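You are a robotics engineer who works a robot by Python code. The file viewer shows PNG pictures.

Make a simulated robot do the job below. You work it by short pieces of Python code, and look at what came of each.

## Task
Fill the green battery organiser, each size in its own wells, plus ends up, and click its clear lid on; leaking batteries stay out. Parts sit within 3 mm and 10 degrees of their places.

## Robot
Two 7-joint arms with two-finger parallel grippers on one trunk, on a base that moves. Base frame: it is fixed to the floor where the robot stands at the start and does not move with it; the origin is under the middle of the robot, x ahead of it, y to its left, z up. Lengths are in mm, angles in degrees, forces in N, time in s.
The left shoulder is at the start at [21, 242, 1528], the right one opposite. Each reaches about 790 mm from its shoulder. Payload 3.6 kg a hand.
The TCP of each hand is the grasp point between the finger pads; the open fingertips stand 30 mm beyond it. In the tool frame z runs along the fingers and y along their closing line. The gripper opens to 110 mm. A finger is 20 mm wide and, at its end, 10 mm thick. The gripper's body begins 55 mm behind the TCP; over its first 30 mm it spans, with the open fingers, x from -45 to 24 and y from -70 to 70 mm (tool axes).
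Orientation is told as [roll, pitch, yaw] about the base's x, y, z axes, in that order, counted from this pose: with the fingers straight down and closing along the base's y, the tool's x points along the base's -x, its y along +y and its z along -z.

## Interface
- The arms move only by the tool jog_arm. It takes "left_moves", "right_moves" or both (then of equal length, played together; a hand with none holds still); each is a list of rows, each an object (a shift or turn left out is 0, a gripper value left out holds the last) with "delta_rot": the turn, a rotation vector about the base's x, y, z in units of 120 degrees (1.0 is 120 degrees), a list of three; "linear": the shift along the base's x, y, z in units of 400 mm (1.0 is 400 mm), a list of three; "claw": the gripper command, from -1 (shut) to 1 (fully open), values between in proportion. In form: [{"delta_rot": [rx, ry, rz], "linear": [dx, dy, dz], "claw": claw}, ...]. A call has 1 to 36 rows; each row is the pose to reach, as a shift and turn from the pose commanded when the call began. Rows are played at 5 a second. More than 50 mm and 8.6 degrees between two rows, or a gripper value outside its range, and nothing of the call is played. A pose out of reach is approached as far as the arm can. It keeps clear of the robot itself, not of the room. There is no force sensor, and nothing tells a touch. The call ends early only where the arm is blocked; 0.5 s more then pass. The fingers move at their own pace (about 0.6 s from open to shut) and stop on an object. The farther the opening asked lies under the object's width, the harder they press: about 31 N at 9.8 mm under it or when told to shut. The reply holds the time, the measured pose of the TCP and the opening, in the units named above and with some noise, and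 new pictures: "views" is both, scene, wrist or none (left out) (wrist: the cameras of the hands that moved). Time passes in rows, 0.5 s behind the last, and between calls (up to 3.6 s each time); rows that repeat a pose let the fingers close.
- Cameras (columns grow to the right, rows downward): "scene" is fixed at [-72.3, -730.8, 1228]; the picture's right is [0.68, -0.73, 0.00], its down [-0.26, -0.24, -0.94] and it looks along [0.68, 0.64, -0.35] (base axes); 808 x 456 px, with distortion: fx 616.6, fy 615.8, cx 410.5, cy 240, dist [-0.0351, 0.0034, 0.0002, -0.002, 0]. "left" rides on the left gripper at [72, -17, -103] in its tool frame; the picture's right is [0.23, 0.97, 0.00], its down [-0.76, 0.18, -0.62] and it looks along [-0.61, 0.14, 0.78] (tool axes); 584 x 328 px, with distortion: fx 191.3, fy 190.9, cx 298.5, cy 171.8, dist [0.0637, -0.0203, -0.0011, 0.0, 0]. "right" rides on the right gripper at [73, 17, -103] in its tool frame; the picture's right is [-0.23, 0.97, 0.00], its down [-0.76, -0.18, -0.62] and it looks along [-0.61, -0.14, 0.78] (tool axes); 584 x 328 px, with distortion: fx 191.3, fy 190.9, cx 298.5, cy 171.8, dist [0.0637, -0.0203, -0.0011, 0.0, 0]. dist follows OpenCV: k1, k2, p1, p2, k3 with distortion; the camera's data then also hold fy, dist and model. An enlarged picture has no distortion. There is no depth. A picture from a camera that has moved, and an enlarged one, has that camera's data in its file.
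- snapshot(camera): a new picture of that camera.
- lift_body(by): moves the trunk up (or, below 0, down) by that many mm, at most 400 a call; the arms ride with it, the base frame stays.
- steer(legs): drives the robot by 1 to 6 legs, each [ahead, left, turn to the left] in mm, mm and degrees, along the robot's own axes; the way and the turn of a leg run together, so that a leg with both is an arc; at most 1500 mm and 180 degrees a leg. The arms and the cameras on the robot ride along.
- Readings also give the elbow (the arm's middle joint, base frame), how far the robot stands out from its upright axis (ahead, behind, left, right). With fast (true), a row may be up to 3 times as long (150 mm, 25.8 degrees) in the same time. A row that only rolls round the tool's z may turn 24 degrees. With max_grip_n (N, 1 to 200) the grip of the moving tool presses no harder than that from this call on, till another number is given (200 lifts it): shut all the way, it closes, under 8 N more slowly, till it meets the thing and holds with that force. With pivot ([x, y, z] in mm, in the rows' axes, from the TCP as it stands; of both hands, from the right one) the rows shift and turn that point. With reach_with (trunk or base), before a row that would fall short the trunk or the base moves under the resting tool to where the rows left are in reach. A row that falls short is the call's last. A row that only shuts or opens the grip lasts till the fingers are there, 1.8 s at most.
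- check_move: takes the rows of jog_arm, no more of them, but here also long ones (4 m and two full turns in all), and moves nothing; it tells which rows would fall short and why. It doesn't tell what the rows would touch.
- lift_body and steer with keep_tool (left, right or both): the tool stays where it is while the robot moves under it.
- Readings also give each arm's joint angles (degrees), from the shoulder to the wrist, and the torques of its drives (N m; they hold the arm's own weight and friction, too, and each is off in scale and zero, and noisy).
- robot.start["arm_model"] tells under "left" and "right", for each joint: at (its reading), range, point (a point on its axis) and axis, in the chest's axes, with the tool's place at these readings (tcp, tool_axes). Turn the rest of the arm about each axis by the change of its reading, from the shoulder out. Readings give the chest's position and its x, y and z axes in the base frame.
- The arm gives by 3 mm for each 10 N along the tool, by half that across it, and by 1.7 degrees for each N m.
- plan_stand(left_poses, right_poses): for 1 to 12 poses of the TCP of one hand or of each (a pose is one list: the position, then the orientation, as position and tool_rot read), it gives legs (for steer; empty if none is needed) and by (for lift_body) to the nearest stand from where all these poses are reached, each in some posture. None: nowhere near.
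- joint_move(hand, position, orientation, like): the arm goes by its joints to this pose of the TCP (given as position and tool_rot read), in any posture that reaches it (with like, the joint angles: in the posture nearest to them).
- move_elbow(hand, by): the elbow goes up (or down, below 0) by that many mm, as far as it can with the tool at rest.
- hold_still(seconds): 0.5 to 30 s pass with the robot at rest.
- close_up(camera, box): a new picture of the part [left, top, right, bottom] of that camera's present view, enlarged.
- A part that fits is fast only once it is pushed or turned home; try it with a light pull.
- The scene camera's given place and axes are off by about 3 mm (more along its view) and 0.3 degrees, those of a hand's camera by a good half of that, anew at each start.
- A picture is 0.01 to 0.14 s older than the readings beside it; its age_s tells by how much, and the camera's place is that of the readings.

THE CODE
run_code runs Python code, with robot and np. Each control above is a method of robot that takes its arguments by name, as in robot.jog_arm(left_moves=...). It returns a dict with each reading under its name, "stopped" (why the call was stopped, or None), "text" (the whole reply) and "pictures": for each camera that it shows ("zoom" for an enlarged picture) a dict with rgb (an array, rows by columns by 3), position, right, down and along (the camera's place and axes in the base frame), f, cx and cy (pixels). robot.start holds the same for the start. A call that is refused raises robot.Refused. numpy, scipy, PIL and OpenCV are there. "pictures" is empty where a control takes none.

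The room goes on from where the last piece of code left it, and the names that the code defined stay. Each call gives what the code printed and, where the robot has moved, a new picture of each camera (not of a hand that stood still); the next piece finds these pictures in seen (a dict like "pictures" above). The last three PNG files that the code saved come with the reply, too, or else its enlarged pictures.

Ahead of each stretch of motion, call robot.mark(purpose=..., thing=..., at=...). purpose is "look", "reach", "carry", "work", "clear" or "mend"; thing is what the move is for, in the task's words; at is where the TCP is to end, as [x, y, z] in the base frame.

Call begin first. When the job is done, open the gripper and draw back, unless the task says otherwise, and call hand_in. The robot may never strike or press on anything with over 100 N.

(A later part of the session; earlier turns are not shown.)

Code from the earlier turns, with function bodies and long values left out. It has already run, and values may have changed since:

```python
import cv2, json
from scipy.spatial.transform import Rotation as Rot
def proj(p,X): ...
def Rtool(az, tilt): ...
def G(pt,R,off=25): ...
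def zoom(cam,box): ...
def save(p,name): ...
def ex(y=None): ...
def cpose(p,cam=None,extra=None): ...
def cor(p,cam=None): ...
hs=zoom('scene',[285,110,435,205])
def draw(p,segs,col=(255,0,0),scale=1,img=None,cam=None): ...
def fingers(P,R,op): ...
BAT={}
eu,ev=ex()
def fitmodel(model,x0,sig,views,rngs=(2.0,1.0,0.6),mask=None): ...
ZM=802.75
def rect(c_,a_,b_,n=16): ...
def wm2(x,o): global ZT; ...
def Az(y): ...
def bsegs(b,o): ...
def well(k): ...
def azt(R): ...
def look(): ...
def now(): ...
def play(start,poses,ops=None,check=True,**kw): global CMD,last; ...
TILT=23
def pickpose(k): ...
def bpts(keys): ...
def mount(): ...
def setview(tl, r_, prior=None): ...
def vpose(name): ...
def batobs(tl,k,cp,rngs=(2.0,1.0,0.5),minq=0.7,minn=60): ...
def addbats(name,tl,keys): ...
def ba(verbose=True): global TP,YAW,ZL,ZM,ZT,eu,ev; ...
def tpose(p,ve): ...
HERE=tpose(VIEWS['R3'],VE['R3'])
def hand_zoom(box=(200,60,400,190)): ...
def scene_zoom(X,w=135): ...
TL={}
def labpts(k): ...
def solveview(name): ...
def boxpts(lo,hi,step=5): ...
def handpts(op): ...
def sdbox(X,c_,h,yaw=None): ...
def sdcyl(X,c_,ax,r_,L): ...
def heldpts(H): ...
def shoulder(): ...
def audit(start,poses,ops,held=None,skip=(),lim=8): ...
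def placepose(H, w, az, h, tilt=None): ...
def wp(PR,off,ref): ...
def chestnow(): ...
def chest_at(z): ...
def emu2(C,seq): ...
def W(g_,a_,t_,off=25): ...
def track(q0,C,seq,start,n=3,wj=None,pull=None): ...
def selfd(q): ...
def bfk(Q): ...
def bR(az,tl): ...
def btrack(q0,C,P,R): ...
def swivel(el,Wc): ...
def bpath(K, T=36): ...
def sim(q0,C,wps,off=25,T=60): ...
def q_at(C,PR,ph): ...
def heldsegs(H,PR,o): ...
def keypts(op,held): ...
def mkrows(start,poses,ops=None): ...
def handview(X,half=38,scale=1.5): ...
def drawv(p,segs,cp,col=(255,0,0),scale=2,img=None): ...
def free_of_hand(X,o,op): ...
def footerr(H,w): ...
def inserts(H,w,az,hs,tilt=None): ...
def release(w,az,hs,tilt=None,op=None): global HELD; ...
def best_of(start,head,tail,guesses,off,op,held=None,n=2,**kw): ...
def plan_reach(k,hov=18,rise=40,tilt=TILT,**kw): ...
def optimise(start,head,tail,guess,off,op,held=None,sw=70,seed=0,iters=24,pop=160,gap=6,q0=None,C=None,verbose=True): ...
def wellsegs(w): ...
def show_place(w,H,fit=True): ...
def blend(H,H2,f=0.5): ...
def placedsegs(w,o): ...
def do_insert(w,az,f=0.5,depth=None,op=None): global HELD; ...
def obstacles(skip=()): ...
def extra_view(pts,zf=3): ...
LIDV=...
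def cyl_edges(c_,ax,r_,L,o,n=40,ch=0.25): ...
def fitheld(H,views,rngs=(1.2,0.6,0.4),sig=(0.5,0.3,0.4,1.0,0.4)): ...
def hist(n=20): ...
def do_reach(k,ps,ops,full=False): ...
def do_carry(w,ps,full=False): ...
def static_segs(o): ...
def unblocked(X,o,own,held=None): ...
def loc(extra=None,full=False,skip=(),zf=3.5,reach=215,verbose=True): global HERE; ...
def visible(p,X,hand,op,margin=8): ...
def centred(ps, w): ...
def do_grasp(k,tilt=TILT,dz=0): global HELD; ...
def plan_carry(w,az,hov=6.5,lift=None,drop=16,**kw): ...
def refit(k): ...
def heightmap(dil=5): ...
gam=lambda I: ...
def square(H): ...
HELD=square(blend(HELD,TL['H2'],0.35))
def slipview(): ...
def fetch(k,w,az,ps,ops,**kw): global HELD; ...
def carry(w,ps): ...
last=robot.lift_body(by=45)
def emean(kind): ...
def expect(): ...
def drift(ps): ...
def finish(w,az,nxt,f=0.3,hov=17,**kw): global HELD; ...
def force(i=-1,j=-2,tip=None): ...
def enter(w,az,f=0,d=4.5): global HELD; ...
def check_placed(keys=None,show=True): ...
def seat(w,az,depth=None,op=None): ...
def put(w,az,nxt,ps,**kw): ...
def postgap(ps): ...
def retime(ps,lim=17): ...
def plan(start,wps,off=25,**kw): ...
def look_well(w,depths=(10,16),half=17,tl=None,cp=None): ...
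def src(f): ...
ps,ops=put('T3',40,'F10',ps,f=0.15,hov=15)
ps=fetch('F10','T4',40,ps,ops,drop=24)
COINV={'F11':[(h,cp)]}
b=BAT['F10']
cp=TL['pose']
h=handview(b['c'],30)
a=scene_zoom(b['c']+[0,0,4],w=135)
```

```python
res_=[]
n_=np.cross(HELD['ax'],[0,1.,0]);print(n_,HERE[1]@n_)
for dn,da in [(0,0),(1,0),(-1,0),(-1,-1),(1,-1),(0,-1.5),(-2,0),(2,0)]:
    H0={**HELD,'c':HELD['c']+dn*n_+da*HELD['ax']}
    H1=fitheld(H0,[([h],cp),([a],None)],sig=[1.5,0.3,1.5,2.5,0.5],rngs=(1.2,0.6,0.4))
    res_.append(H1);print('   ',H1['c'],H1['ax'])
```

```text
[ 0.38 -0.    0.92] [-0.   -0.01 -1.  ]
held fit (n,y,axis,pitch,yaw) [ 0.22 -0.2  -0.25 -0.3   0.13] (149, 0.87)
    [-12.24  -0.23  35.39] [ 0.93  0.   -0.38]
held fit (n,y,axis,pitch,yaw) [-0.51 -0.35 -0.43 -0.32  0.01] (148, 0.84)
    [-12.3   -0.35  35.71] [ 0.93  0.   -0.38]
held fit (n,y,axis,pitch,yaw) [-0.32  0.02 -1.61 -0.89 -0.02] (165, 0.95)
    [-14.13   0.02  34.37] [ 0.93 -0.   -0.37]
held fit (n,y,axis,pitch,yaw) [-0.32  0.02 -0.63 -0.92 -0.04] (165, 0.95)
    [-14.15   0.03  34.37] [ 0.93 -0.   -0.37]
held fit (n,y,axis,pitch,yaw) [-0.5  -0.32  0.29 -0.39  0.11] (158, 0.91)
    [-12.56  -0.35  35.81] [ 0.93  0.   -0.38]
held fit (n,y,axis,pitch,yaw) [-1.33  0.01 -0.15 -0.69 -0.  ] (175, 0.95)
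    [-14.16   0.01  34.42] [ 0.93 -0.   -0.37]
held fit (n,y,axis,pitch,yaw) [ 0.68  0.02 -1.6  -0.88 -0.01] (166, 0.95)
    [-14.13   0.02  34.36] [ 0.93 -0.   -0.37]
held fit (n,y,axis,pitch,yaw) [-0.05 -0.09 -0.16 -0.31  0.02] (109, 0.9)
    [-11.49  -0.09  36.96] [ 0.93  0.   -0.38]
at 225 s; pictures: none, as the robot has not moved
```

```python
H1=res_[5]
i1=np.hstack([drawv(h,heldsegs(res_[1],HERE,cp['position']),cp,scale=1),drawv(h,heldsegs(H1,HERE,cp['position']),cp,scale=1)])
i2=draw(a,heldsegs(H1,HERE,cpose(a)['position'])+fingers(*HERE,10.4)+bsegs(BAT['F9'],cpose(a)['position']))
save(np.vstack([i1,cv2.resize(i2,(1168,659))]),'c.png')
print(HERE[0]+HERE[1]@H1['c'],BAT['F10']['c'])
```

```text
[ 515.19 -415.    810.15] [ 516.78 -415.24  808.59]
at 225 s; pictures: c.png
```

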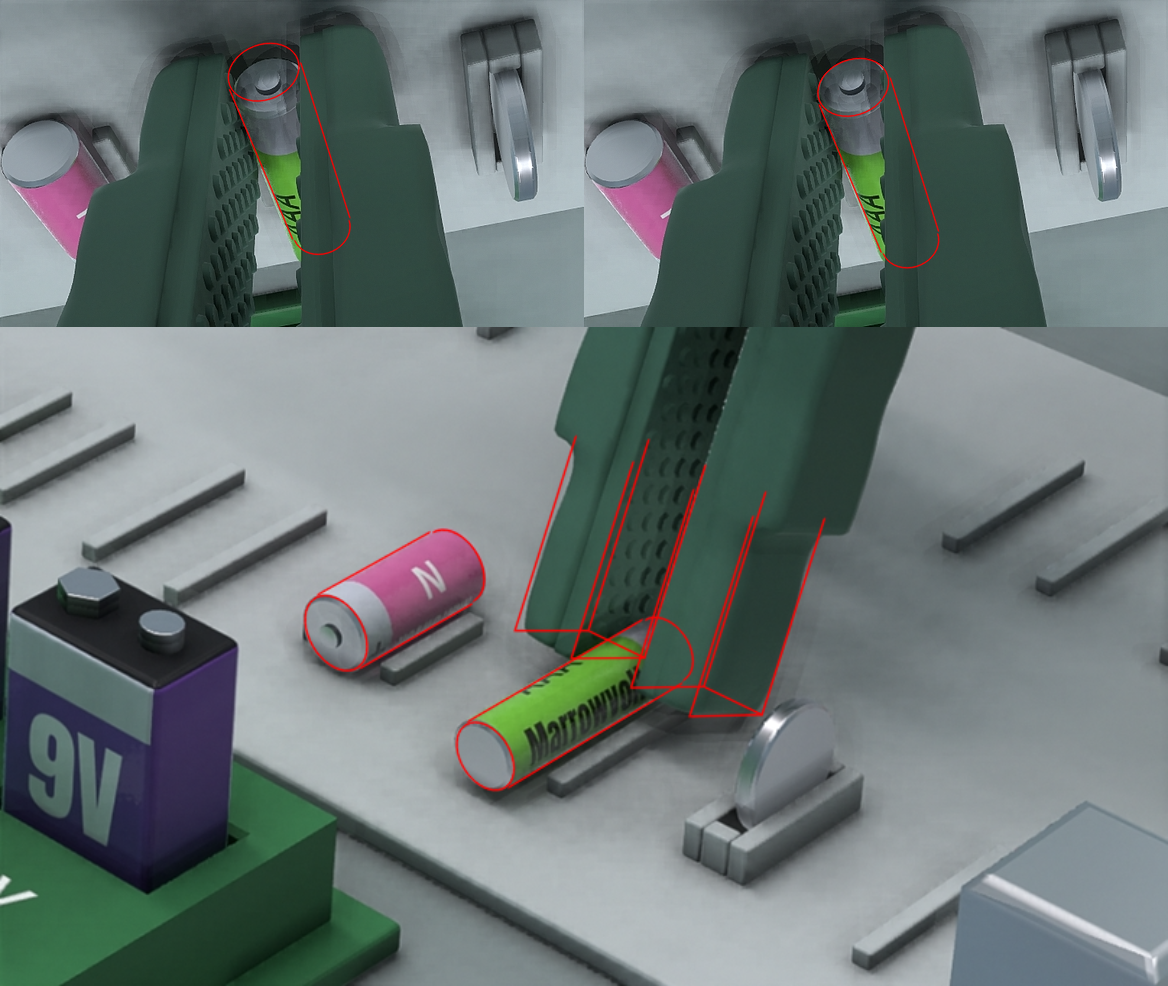

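```python
HELD=square(H1)
ps=plan_carry('T4',40,drop=24)
carry('T4',ps);H=HELD;H2=TL['H2'];print('slip',np.linalg.norm((H2['c']-H2['ax']*H['L']/2)-(H['c']-H['ax']*H['L']/2)),last['right_opening'])
save(look_well('N1'),'e.png')
```

```text
[27.6, 27.6, 27.8, 27.8] cost 27.6 {'parts': [14.7, 9.6, 1.9, 0.0, 0.0, 1.3, 0.1, 0.0], 'marg': [36, 57, 72, 12, 44, 72, 29], 'cam': 80, 'sp': 18, 'sw': 82, 'clear': 15.5, 'q': [-28, 60, -75, 96, -74, -91, -11]} [[506, -307, 873, 2, -5], [495, -262, 902, 19, 31], [399, -251, 913, 34, 58]]
rows 17 d 298 528 close: {('finger', 'table'): (4.8, 1), ('held', 'table'): (4.8, 1), ('held', 'org'): (6.5, 17)}
insertion: rows 3 d 445 465 close: {}
every row is in reach
t 228.3 rows 17 miss [-0.13  1.13 -1.31] [-0.03  0.52  0.28] op 9.2 q [-26  60 -77  97 -73 -91 -11] chest z 1352.3 
R83 4 tiles 141 edge pts 0.94 good; ['C1', 'AA1', 'AA4', 'T1', 'T2'] [0.09 0.1  0.08 0.09 0.02] ve [ 0.25  0.88 -1.58 -0.01 -0.06 -0.1 ] sd [0.15 0.16 0.1 ]
hand-aim [-0.57 -0.07  1.33] [-0.01  0.49  0.32]
foot-well [-1.07  0.04  7.66] axis [0.49 0.01]
held fit (n,y,axis,pitch,yaw) [ 0.45 -0.04  0.23 -0.56  0.03] (58, 0.84)
foot-well [-1.02  0.15  7.89] axis [0.93 0.35]
slip 0.2639610010872338 9.2
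at 228 s; pictures: scene, right, a.png, b.png, e.png
```

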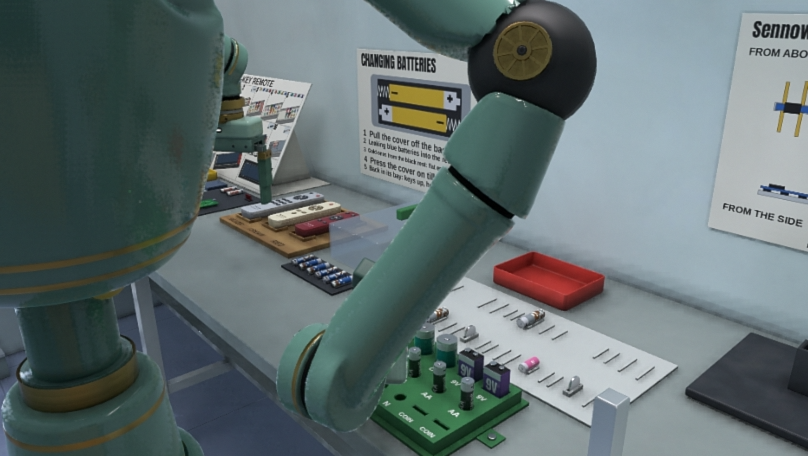

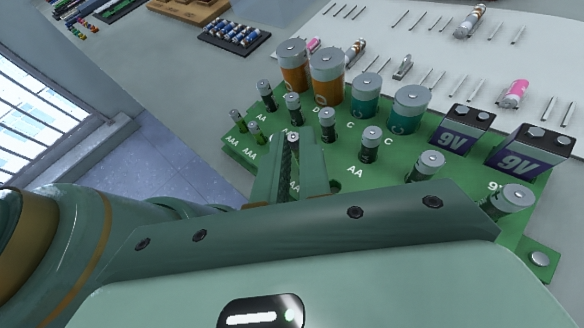

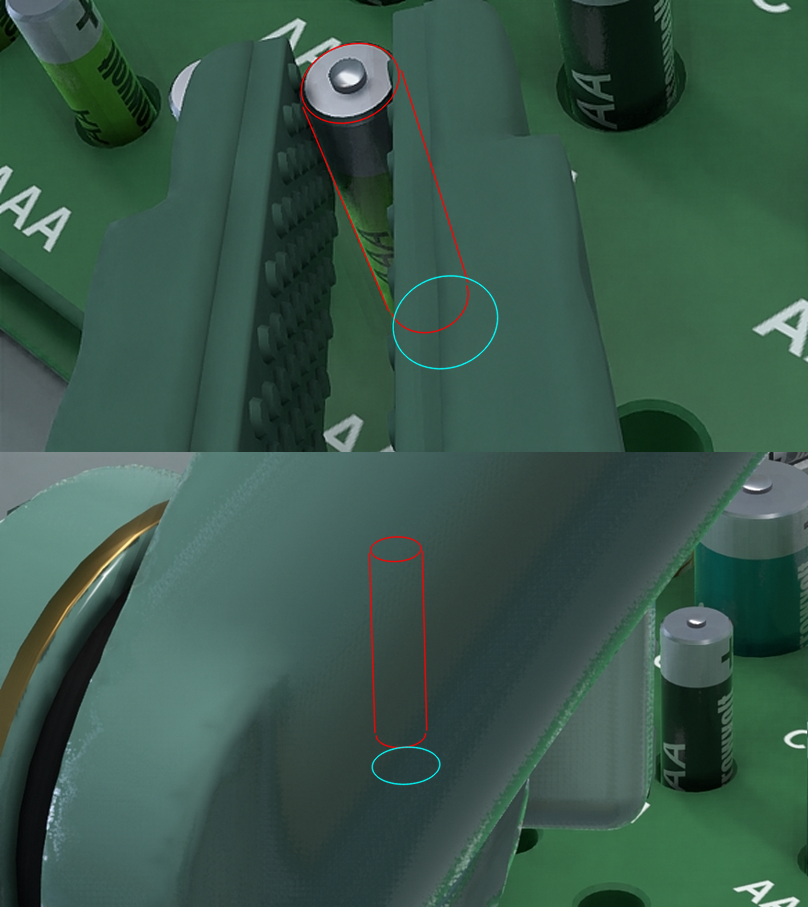

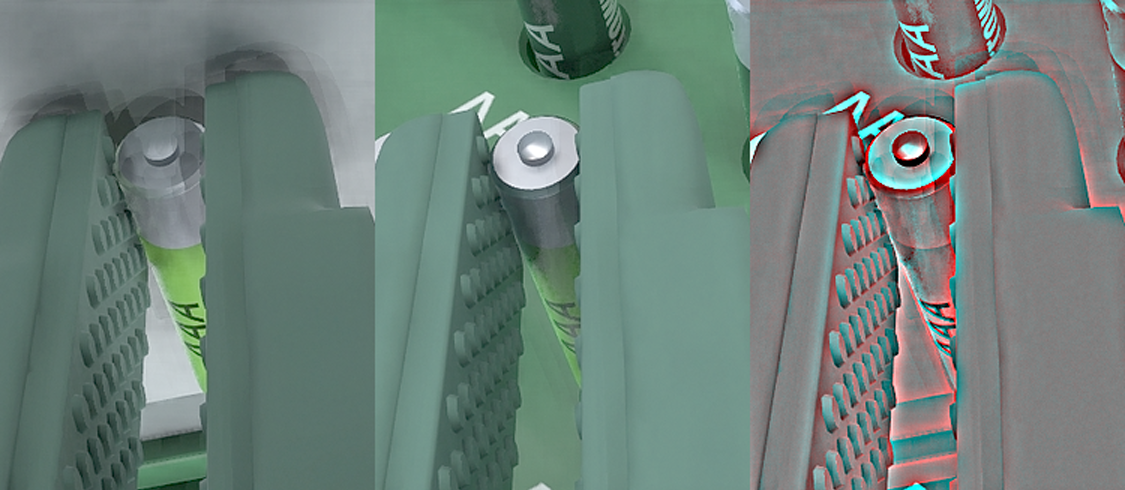

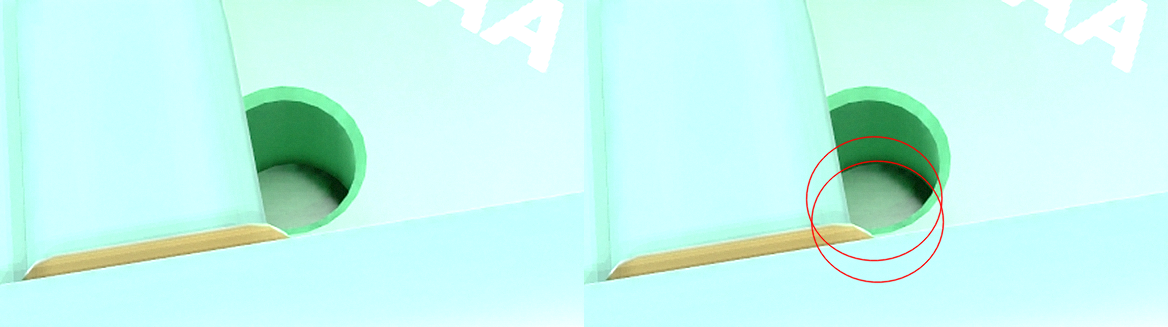

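```python
ps,ops=finish('T4',40,'F2',f=0.3,hov=15)
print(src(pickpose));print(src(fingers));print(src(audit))
```

```text
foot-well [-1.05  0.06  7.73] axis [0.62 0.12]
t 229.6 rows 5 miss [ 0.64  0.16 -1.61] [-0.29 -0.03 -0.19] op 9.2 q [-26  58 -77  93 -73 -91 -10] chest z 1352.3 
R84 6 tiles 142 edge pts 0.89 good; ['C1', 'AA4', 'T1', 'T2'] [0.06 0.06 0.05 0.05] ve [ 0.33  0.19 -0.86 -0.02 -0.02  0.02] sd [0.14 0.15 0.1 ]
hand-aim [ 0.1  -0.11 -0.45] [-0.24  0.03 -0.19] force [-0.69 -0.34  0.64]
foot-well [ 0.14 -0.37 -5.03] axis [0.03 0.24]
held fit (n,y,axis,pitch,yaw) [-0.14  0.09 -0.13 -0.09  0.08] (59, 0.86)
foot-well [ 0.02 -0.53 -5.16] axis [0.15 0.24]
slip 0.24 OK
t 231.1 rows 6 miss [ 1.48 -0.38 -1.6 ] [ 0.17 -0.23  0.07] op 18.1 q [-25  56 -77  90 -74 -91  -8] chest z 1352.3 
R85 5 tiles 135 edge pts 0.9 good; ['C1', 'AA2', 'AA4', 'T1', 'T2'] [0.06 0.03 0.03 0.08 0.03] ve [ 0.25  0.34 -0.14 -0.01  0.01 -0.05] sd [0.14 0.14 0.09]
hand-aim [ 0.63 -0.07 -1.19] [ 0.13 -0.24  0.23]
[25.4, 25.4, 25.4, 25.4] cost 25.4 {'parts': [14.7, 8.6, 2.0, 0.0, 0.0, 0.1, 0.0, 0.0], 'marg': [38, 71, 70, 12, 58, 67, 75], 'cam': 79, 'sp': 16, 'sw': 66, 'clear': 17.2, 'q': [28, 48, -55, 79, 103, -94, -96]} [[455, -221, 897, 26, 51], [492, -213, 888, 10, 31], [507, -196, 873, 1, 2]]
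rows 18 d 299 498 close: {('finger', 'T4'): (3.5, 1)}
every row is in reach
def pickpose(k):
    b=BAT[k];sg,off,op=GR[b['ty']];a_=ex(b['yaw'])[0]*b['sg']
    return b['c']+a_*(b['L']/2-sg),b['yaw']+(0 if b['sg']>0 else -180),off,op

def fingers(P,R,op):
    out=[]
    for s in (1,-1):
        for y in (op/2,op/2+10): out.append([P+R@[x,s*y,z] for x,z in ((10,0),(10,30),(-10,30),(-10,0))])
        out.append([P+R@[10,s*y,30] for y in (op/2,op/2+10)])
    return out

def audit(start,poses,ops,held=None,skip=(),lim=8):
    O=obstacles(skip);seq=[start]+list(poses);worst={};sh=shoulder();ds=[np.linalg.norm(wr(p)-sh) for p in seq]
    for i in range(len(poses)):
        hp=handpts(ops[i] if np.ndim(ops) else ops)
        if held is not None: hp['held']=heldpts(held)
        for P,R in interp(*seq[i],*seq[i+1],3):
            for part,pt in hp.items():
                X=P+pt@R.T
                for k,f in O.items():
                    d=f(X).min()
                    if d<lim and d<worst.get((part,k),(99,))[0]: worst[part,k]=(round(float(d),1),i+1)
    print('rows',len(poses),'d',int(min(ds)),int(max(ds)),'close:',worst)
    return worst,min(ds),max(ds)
at 231 s; pictures: scene, right, a.png, d.png
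```

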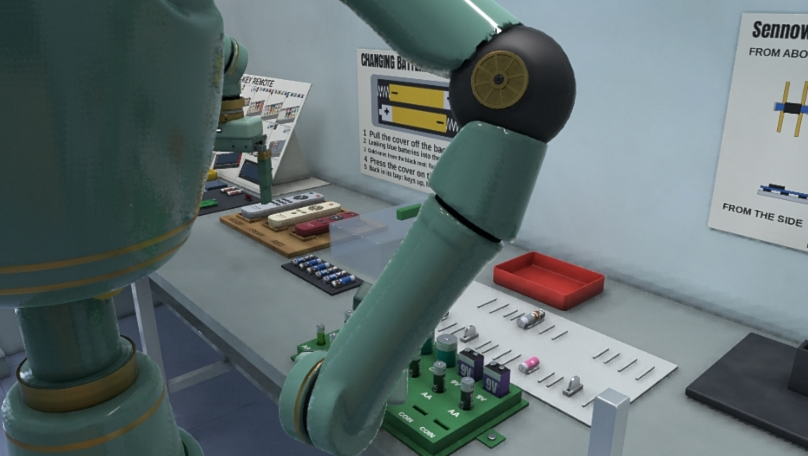

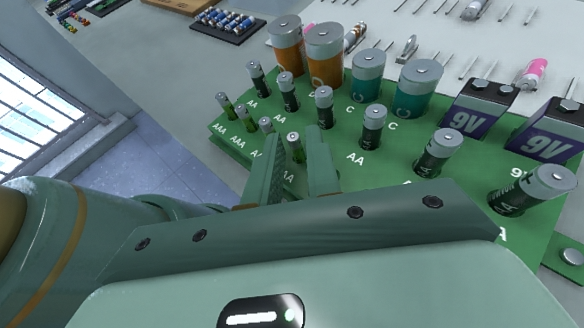

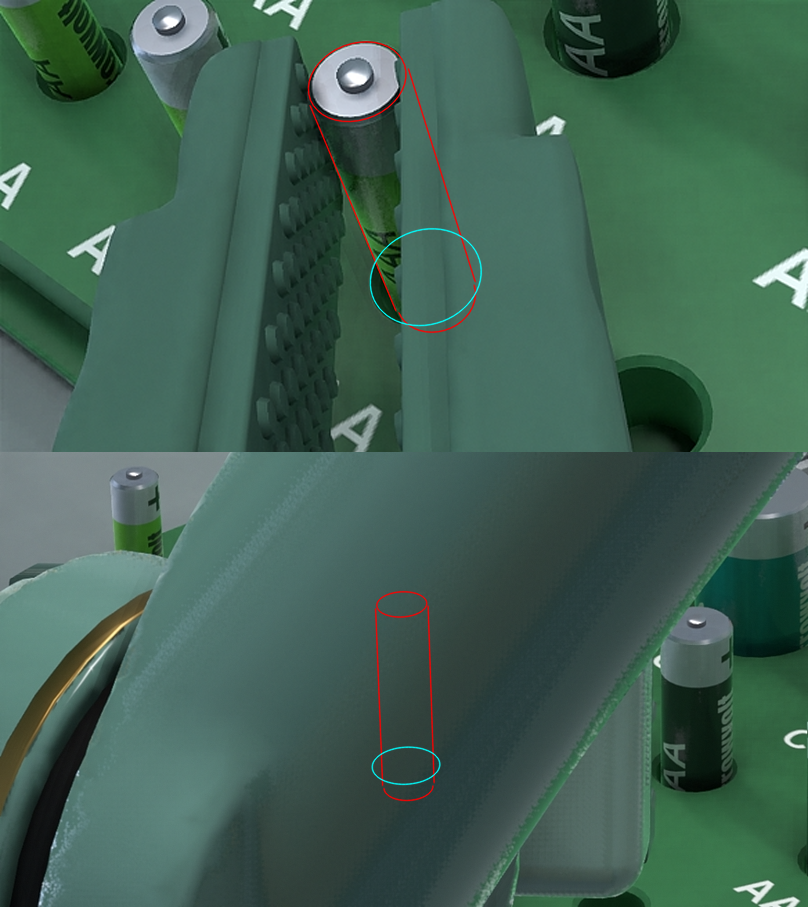

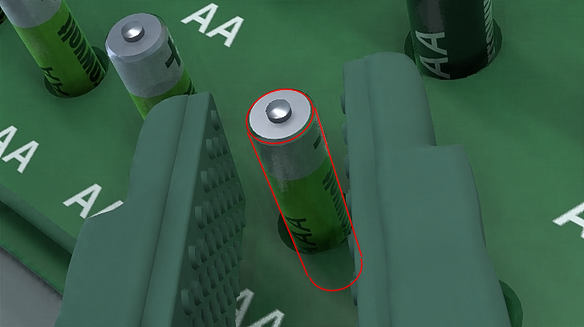

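```python
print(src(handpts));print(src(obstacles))
gp,az_,off,op=pickpose('F2');b=BAT['F2'];aim=G(gp,Rtool(az_,-TILT),off)
HN=dict(k='F2',ty='N',r=b['r'],L=b['L'],c=aim[1].T@(b['c']-aim[0]),ax=aim[1].T@ex(b['yaw'])[0]*b['sg'],tilt=TILT)
for w in('N1','N2'):
  for az in(10,20,30,40):
    q=inserts(HN,w,az,[6,0,-5,-10]);print(w,az,end=' ');audit(q[0],q[1:],20,lim=10);print('    post',postgap(q))
```

```text
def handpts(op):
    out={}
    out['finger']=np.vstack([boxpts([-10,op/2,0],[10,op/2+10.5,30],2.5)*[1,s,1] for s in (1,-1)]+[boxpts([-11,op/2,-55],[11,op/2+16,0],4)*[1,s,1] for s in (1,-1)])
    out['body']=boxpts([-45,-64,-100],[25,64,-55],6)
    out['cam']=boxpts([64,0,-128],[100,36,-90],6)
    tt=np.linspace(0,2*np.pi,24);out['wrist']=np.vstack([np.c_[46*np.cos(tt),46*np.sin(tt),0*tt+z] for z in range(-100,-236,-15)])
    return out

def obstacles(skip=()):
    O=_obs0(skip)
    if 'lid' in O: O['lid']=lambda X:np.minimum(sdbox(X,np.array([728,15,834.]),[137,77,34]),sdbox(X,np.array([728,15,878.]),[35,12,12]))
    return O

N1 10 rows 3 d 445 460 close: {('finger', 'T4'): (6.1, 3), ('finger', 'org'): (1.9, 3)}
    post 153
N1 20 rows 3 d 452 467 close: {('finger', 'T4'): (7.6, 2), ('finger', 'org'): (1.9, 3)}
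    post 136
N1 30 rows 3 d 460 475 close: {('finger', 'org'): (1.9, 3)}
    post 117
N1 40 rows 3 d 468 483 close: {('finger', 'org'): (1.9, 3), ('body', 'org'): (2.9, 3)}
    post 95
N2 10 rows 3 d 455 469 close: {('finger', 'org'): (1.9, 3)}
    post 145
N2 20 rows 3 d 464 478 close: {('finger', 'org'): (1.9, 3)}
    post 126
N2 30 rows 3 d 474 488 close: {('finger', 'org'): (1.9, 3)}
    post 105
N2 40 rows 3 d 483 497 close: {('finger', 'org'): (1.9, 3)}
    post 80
at 231 s; pictures: none, as the robot has not moved
```

```python
INS={'N':9.5}
exec(src(plan_carry).replace("-DEPTH[H['ty']]","-INS.get(H['ty'],DEPTH[H['ty']])"),globals())
ps=fetch('F2','N1',30,ps,ops,drop=30)
```

```text
t 235.1 rows 18 miss [-0.02 -0.04 -0.09] [-0.02  0.12 -0.14] op 19.6 q [ 28  48 -53  79 103 -95 -96] chest z 1352.3 
R86 5 tiles 203 edge pts 0.87 good; [] [] ve [-0.11  0.81 -0.44 -0.04  0.02  0.03] sd [0.17 0.16 0.2 ]
hand-aim [ 0.28 -0.45 -0.04] [-0.07  0.16 -0.15]
refit F2 [-0.15  0.07] (129, 0.95)
t 236.8 rows 6 miss [ 0.39 -0.58 -1.39] [-0.11 -0.02  0.16] op 10.6 q [ 27  46 -53  76 101 -94 -99] chest z 1352.3 
R87 5 tiles 138 edge pts 0.9 good; [] [] ve [-0.51  0.61 -0.2  -0.01  0.02 -0.01] sd [0.19 0.17 0.23]
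hand-aim [ 0.5   0.27 -0.38] [-0.05  0.    0.21]
in hand [-7.35  0.22 32.41] [ 0.92  0.   -0.39]
held fit (n,y,axis,pitch,yaw) [-0.18 -0.01 -0.11  0.01 -0.1 ] (71, 0.96)
[25.4, 25.4, 25.5, 25.5] cost 25.4 {'parts': [14.1, 9.3, 1.8, 0.0, 0.0, 0.2, 0.1, 0.0], 'marg': [35, 68, 71, 10, 59, 63, 73], 'cam': 72, 'sp': 17, 'sw': 81, 'clear': 16.3, 'q': [-29, 56, -76, 92, -64, -99, -4]} [[521, -176, 871, -2, -3], [489, -225, 903, 8, 39], [432, -250, 914, 17, 54]]
rows 17 d 290 509 close: {('finger', 'table'): (4.8, 1), ('held', 'table'): (3.6, 1), ('held', 'org'): (6.5, 17)}
insertion: rows 3 d 459 474 close: {('finger', 'org'): (3.0, 3)}
every row is in reach
at 237 s; pictures: scene, right, c.png
```

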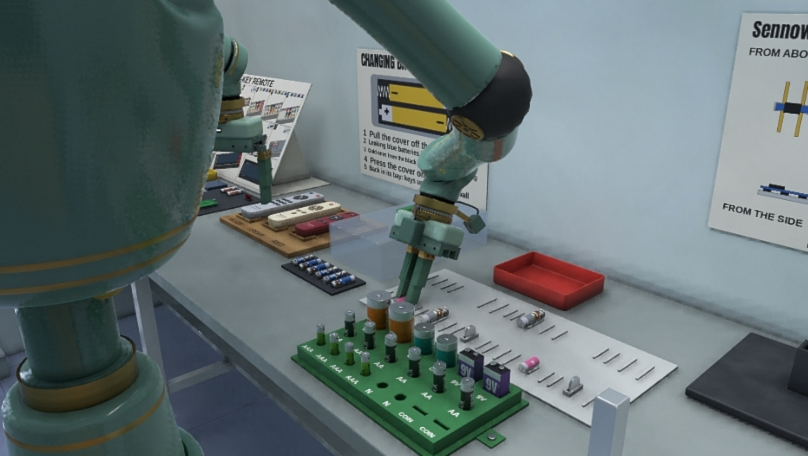

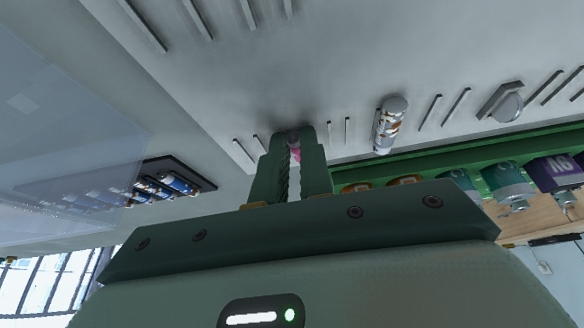

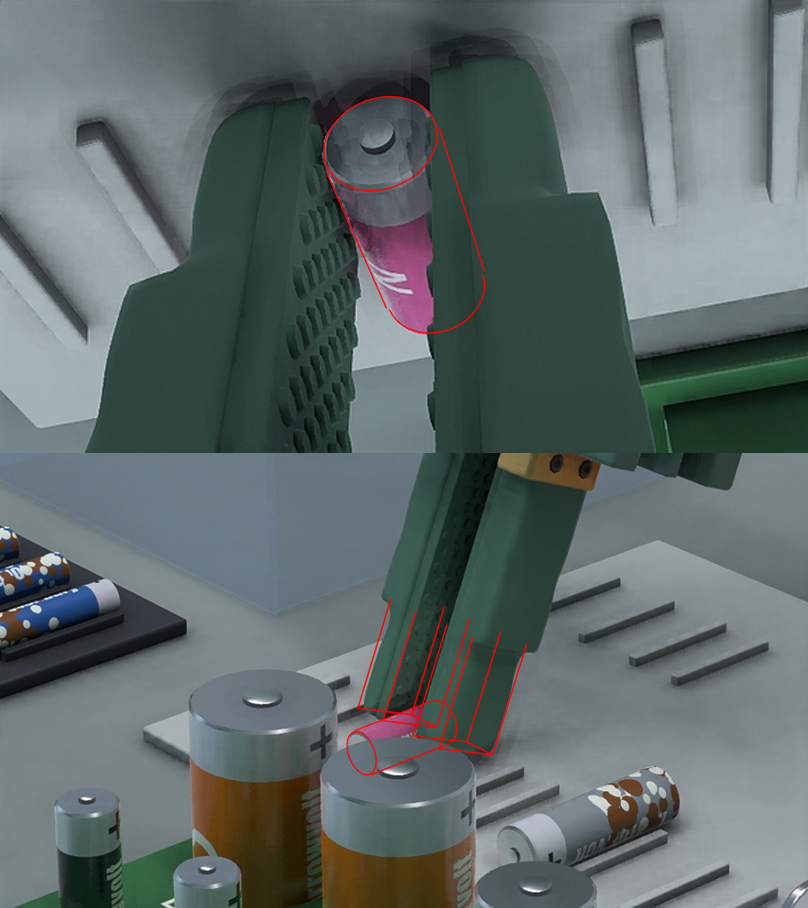

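```python
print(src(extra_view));print(len(LIDV))
cp=TL['pose'];h=handview(BAT['F6']['c'],22);COINV['F6']=[(h,cp)]
ps,ops=put('N1',30,'F9',ps,f=0.15,hov=15,depth=10.0)
```

```text
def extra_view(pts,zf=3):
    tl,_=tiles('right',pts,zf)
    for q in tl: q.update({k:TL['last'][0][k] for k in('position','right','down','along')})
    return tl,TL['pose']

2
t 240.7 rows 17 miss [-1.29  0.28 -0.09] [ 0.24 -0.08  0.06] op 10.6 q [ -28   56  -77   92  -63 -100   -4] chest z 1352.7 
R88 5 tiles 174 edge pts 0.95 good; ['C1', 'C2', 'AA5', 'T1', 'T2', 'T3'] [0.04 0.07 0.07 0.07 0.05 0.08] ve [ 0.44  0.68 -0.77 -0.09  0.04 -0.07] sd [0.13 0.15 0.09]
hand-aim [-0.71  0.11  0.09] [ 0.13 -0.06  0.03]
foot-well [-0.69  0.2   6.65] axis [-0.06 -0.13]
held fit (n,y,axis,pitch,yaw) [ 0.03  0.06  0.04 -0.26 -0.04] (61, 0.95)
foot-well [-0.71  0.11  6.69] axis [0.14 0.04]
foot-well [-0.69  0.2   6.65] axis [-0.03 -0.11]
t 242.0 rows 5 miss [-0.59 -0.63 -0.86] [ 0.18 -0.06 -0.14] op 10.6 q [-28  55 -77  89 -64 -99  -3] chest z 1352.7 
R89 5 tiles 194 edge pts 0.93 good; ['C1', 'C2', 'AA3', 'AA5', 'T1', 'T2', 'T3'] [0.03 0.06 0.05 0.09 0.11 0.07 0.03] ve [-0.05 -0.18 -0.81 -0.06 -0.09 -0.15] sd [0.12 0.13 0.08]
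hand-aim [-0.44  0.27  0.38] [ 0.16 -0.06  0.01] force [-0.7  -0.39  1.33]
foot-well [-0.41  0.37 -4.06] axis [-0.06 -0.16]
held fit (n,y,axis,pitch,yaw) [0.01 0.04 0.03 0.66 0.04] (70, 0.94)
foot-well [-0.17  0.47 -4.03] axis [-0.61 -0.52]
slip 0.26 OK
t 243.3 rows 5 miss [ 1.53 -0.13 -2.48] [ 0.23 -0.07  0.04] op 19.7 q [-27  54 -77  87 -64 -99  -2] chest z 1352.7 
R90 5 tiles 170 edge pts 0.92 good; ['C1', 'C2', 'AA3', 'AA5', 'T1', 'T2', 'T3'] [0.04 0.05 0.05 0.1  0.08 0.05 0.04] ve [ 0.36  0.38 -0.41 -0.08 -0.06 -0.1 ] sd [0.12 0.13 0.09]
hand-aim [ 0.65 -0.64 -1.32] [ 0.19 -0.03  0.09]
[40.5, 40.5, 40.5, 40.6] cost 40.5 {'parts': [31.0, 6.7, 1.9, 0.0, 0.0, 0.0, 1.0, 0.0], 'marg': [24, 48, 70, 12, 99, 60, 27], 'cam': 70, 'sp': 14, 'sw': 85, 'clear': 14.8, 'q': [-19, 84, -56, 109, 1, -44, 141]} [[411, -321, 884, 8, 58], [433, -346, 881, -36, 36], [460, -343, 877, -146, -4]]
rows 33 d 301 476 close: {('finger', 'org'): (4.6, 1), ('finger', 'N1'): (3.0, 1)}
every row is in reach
at 243 s; pictures: scene, right, b.png, a.png, d.png
```

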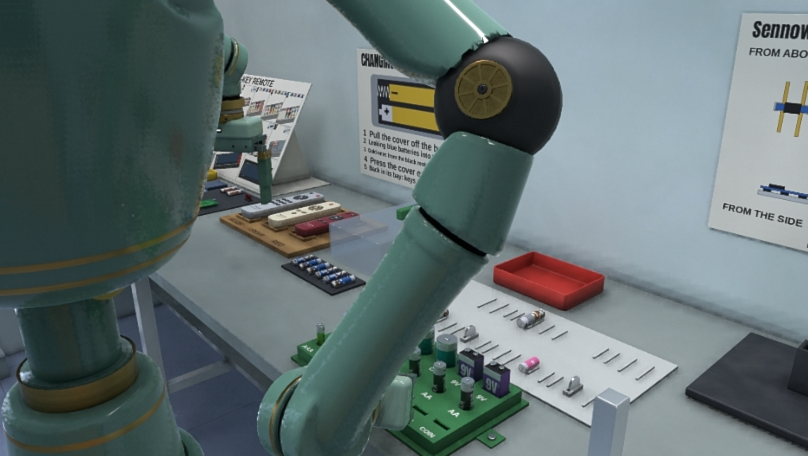

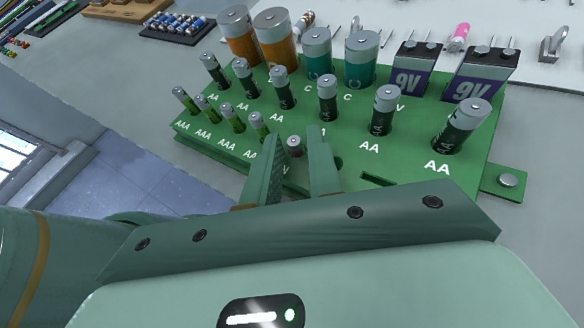

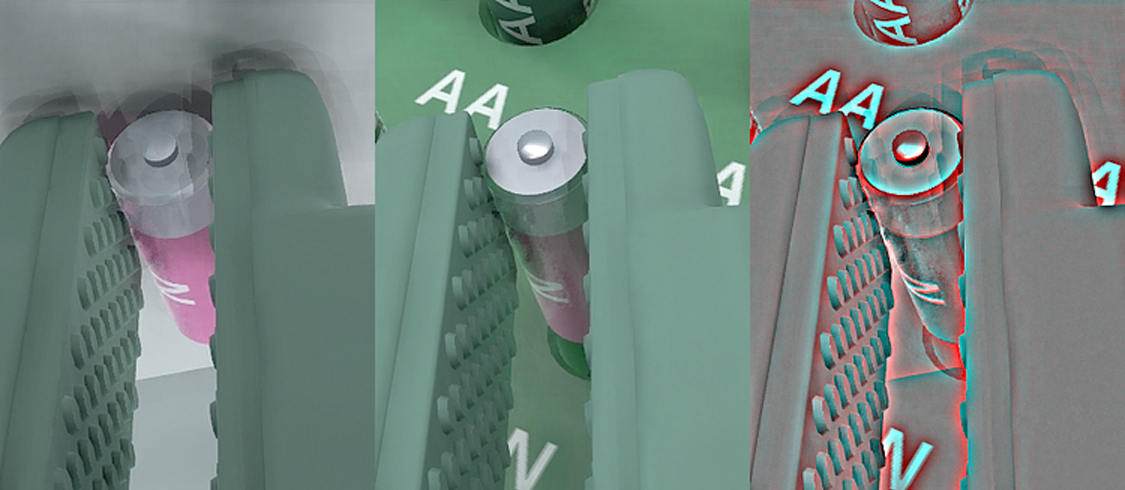

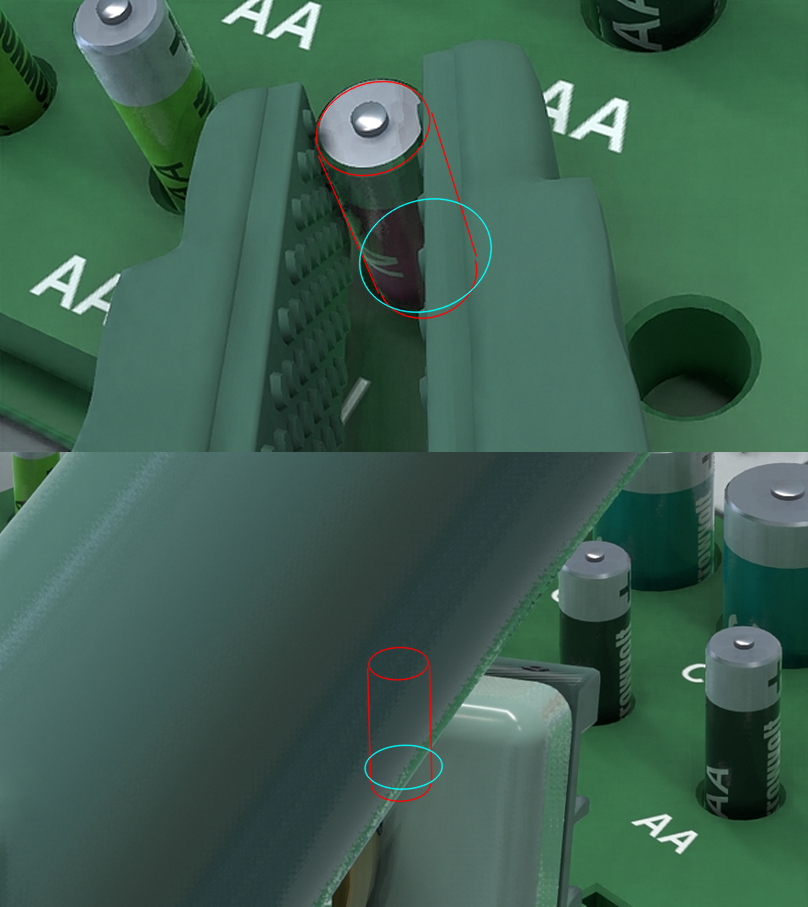

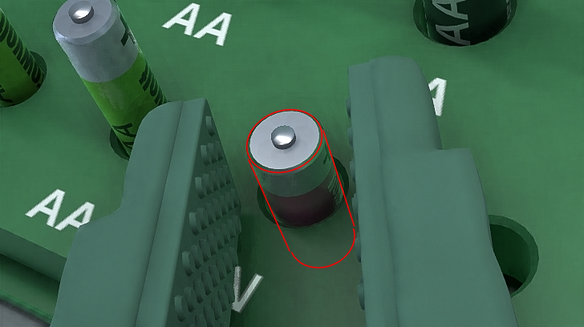

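```python
cp=TL['pose'];h=handview(well('K1'),17);I=h['rgb'].astype(float);h2=dict(h);h2['rgb']=np.clip(255*(I/120.)**0.7,0,255).astype(np.uint8)
segs=rect(well('K1'),eu*3.15,ev*11.6)+rect(well('K1')-[0,0,1.1],eu*2.1,ev*10.5)
i1=np.hstack([h2['rgb'],drawv(h2,segs,cp,scale=1)])
hs=[handview(BAT[k]['c'],20) for k in('F6','F11')]
for k,h_ in zip(('F6','F11'),hs): COINV[k].append((h_,cp))
i2=np.hstack([h_['rgb'] for h_ in hs])
i3=np.hstack([COINV[k][0][0]['rgb'] for k in('F6','F11')])
save(np.vstack([i1,i2,i3]),'c.png');print(well('K1'),well('K2'),well('N2'),cp['position'])
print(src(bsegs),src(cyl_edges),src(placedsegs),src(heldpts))
```

```text
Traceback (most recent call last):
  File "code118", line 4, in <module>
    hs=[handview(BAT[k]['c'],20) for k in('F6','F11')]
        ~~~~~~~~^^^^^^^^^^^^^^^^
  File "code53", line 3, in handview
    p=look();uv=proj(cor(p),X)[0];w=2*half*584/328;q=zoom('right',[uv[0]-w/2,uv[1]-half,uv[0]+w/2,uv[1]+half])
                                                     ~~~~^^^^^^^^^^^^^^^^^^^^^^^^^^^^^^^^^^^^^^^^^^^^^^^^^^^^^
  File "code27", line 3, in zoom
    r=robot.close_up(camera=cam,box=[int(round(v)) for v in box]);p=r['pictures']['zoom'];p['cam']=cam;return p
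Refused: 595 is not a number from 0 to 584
at 243 s; pictures: 1542_zoom.png, 1544_zoom.png
```

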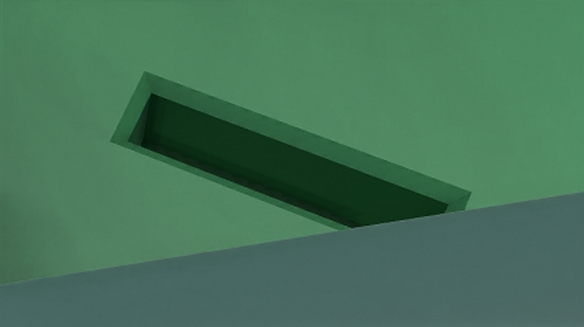

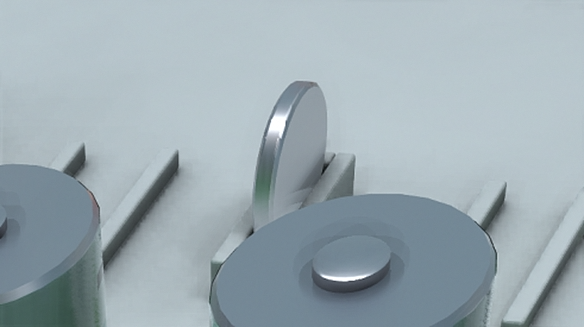

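```python
def handview(X,half):
    p=look();uv=proj(cor(p),X)[0];w=2*half*584/328
    x0=np.clip(uv[0]-w/2,0,584-w);y0=np.clip(uv[1]-half,0,328-2*half)
    q=zoom('right',[x0,y0,x0+w,y0+2*half])
    q.update({k:TL['last'][0][k] for k in('position','right','down','along')});return q
import linecache
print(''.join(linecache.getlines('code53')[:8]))
```

```text
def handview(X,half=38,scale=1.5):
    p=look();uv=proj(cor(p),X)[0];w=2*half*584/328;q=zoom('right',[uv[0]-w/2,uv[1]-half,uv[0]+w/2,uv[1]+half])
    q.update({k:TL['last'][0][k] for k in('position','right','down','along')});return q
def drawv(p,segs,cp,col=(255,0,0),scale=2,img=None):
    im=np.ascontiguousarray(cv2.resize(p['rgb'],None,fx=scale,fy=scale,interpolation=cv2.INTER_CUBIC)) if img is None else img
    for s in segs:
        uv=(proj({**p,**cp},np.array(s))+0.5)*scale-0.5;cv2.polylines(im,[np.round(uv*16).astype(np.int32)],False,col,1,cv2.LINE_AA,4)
at 243 s; pictures: none, as the robot has not moved
```

```python
def handview(X,half=38,scale=1.5):
    p=look();uv=proj(cor(p),X)[0];w=2*half*584/328
    x0=np.clip(uv[0]-w/2,0,584-w);y0=np.clip(uv[1]-half,0,328-2*half)
    q=zoom('right',[x0,y0,x0+w,y0+2*half])
    q.update({k:TL['last'][0][k] for k in('position','right','down','along')});return q
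cp=TL['pose'];h=handview(well('K1'),17);I=h['rgb'].astype(float);h2=dict(h);h2['rgb']=np.clip(255*(I/120.)**0.7,0,255).astype(np.uint8)
segs=rect(well('K1'),eu*3.15,ev*11.6)+rect(well('K1')-[0,0,1.1],eu*2.1,ev*10.5)
i1=np.hstack([h2['rgb'],drawv(h2,segs,cp,scale=1)])
hs=[handview(BAT[k]['c'],20) for k in('F6','F11')]
for k,h_ in zip(('F6','F11'),hs): COINV[k].append((h_,cp))
i2=np.hstack([h_['rgb'] for h_ in hs])
i3=np.hstack([COINV[k][0][0]['rgb'] for k in('F6','F11')])
save(np.vstack([i1,i2,i3]),'c.png');print(well('K1'),well('K2'),well('N2'),cp['position'])
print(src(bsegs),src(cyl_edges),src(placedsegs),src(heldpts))
```

```text
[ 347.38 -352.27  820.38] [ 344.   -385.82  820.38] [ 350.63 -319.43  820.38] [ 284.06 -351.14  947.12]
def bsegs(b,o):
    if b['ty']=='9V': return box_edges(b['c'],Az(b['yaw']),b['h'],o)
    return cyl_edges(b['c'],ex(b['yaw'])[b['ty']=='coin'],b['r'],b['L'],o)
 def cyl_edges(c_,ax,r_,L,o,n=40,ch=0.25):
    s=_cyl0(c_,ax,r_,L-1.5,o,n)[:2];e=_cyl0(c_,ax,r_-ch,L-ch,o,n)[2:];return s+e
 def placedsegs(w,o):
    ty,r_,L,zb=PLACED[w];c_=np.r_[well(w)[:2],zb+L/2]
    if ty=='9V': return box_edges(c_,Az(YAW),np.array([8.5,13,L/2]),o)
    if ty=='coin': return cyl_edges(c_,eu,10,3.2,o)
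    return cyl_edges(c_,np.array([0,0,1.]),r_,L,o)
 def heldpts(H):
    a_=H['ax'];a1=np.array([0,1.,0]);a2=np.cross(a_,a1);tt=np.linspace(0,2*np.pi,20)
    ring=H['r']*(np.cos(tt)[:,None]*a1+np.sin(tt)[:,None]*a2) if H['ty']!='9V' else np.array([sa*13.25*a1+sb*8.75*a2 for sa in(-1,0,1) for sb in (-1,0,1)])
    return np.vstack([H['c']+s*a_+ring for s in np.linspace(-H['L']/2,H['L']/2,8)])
at 243 s; pictures: c.png
```

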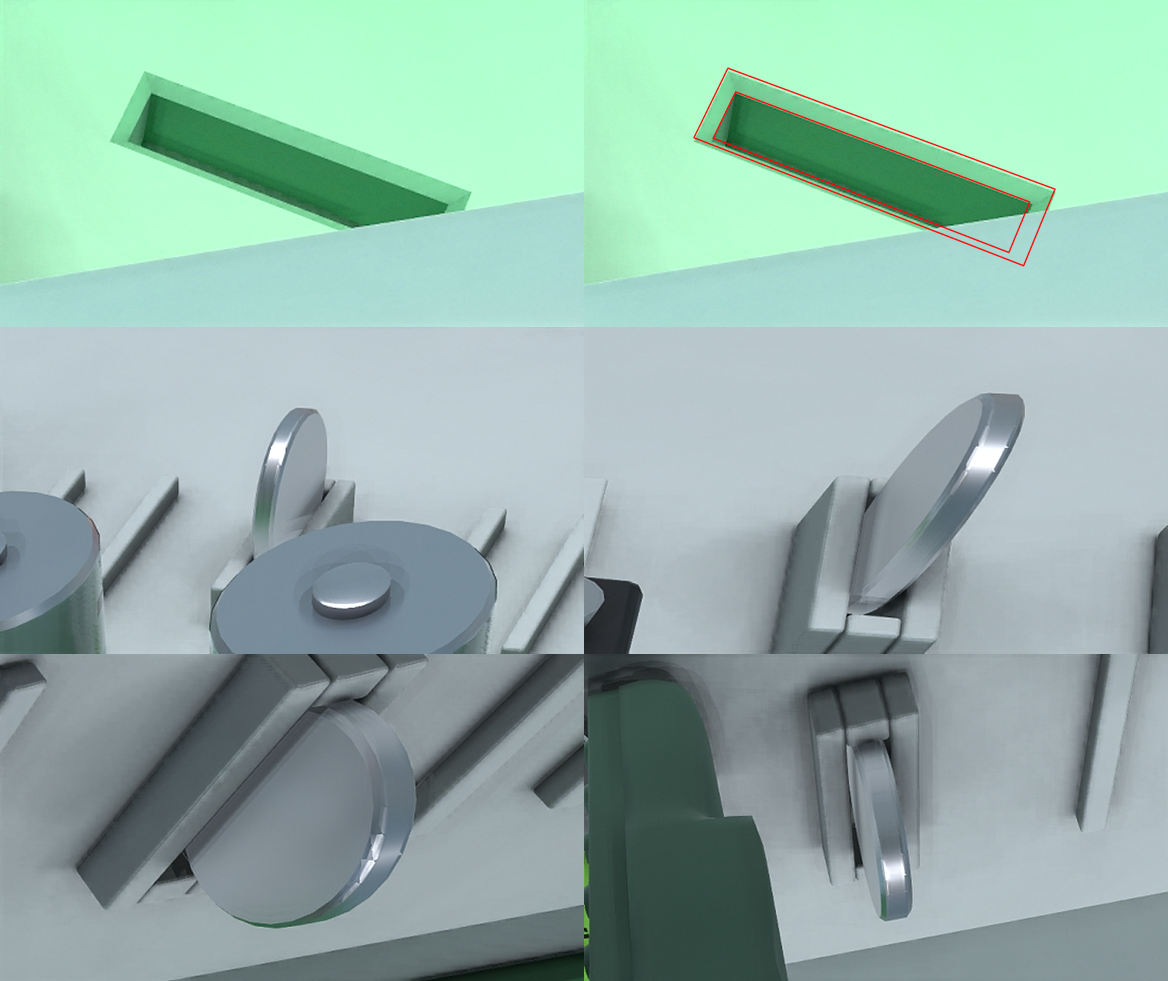

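```python
h=handview(well('K1')+ev*4,9);I=h['rgb'].astype(float);h2=dict(h);h2['rgb']=np.clip(255*(I/70.)**0.9,0,255).astype(np.uint8)
segs=rect(well('K1')-[0,0,2.2],eu*2.1,ev*10.5)+[[well('K1')+eu*2.1-[0,0,d]+ev*s for s in(10.5,-3)] for d in(8,10,12)]
i1=np.hstack([h2['rgb'],drawv(h2,segs,cp,scale=1)]);save(i1,'c.png')
ims=[]
for k in('F6','F11'):
    b=BAT[k]
    def mdl(x,o):
        ax=Rot.from_rotvec(eu*x[3]+np.array([0,0,x[4]]),degrees=True).apply(ev);return cyl_edges(b['c']+x[:3],ax,10,3.2,o)
    a=scene_zoom(b['c'],w=135)
    views=[([h_],c_) for h_,c_ in COINV[k]]+[([a],None)]
    x,q=fitmodel(mdl,np.zeros(5),[1,1,.5,3,2],views,(1.0,0.6,0.4),mask=lambda X,o,t_:X[2]>ZM+7);print(k,b['c']+x[:3],x,q)
    ims.append(np.hstack([drawv(h_,mdl(x,c_['position']),c_,scale=1) for h_,c_ in COINV[k]]+[cv2.resize(draw(a,mdl(x,cpose(a)['position'])),(584,328))[:327]]) if COINV[k][0][0]['rgb'].shape[0]==327 else np.hstack([drawv(h_,mdl(x,c_['position']),c_,scale=1) for h_,c_ in COINV[k]]+[cv2.resize(draw(a,mdl(x,cpose(a)['position'])),(584,328))]))
    b['fit']=x
save(np.vstack(ims),'d.png')
```

```text
F6 [ 532.91 -277.76  813.36] [-0.38 -0.24  0.02 -0.67  0.83] (219, 0.89)
F11 [ 516.12 -447.26  813.34] [-0.76  0.67  0.45  0.57 -0.31] (222, 0.91)
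at 243 s; pictures: c.png, d.png
```

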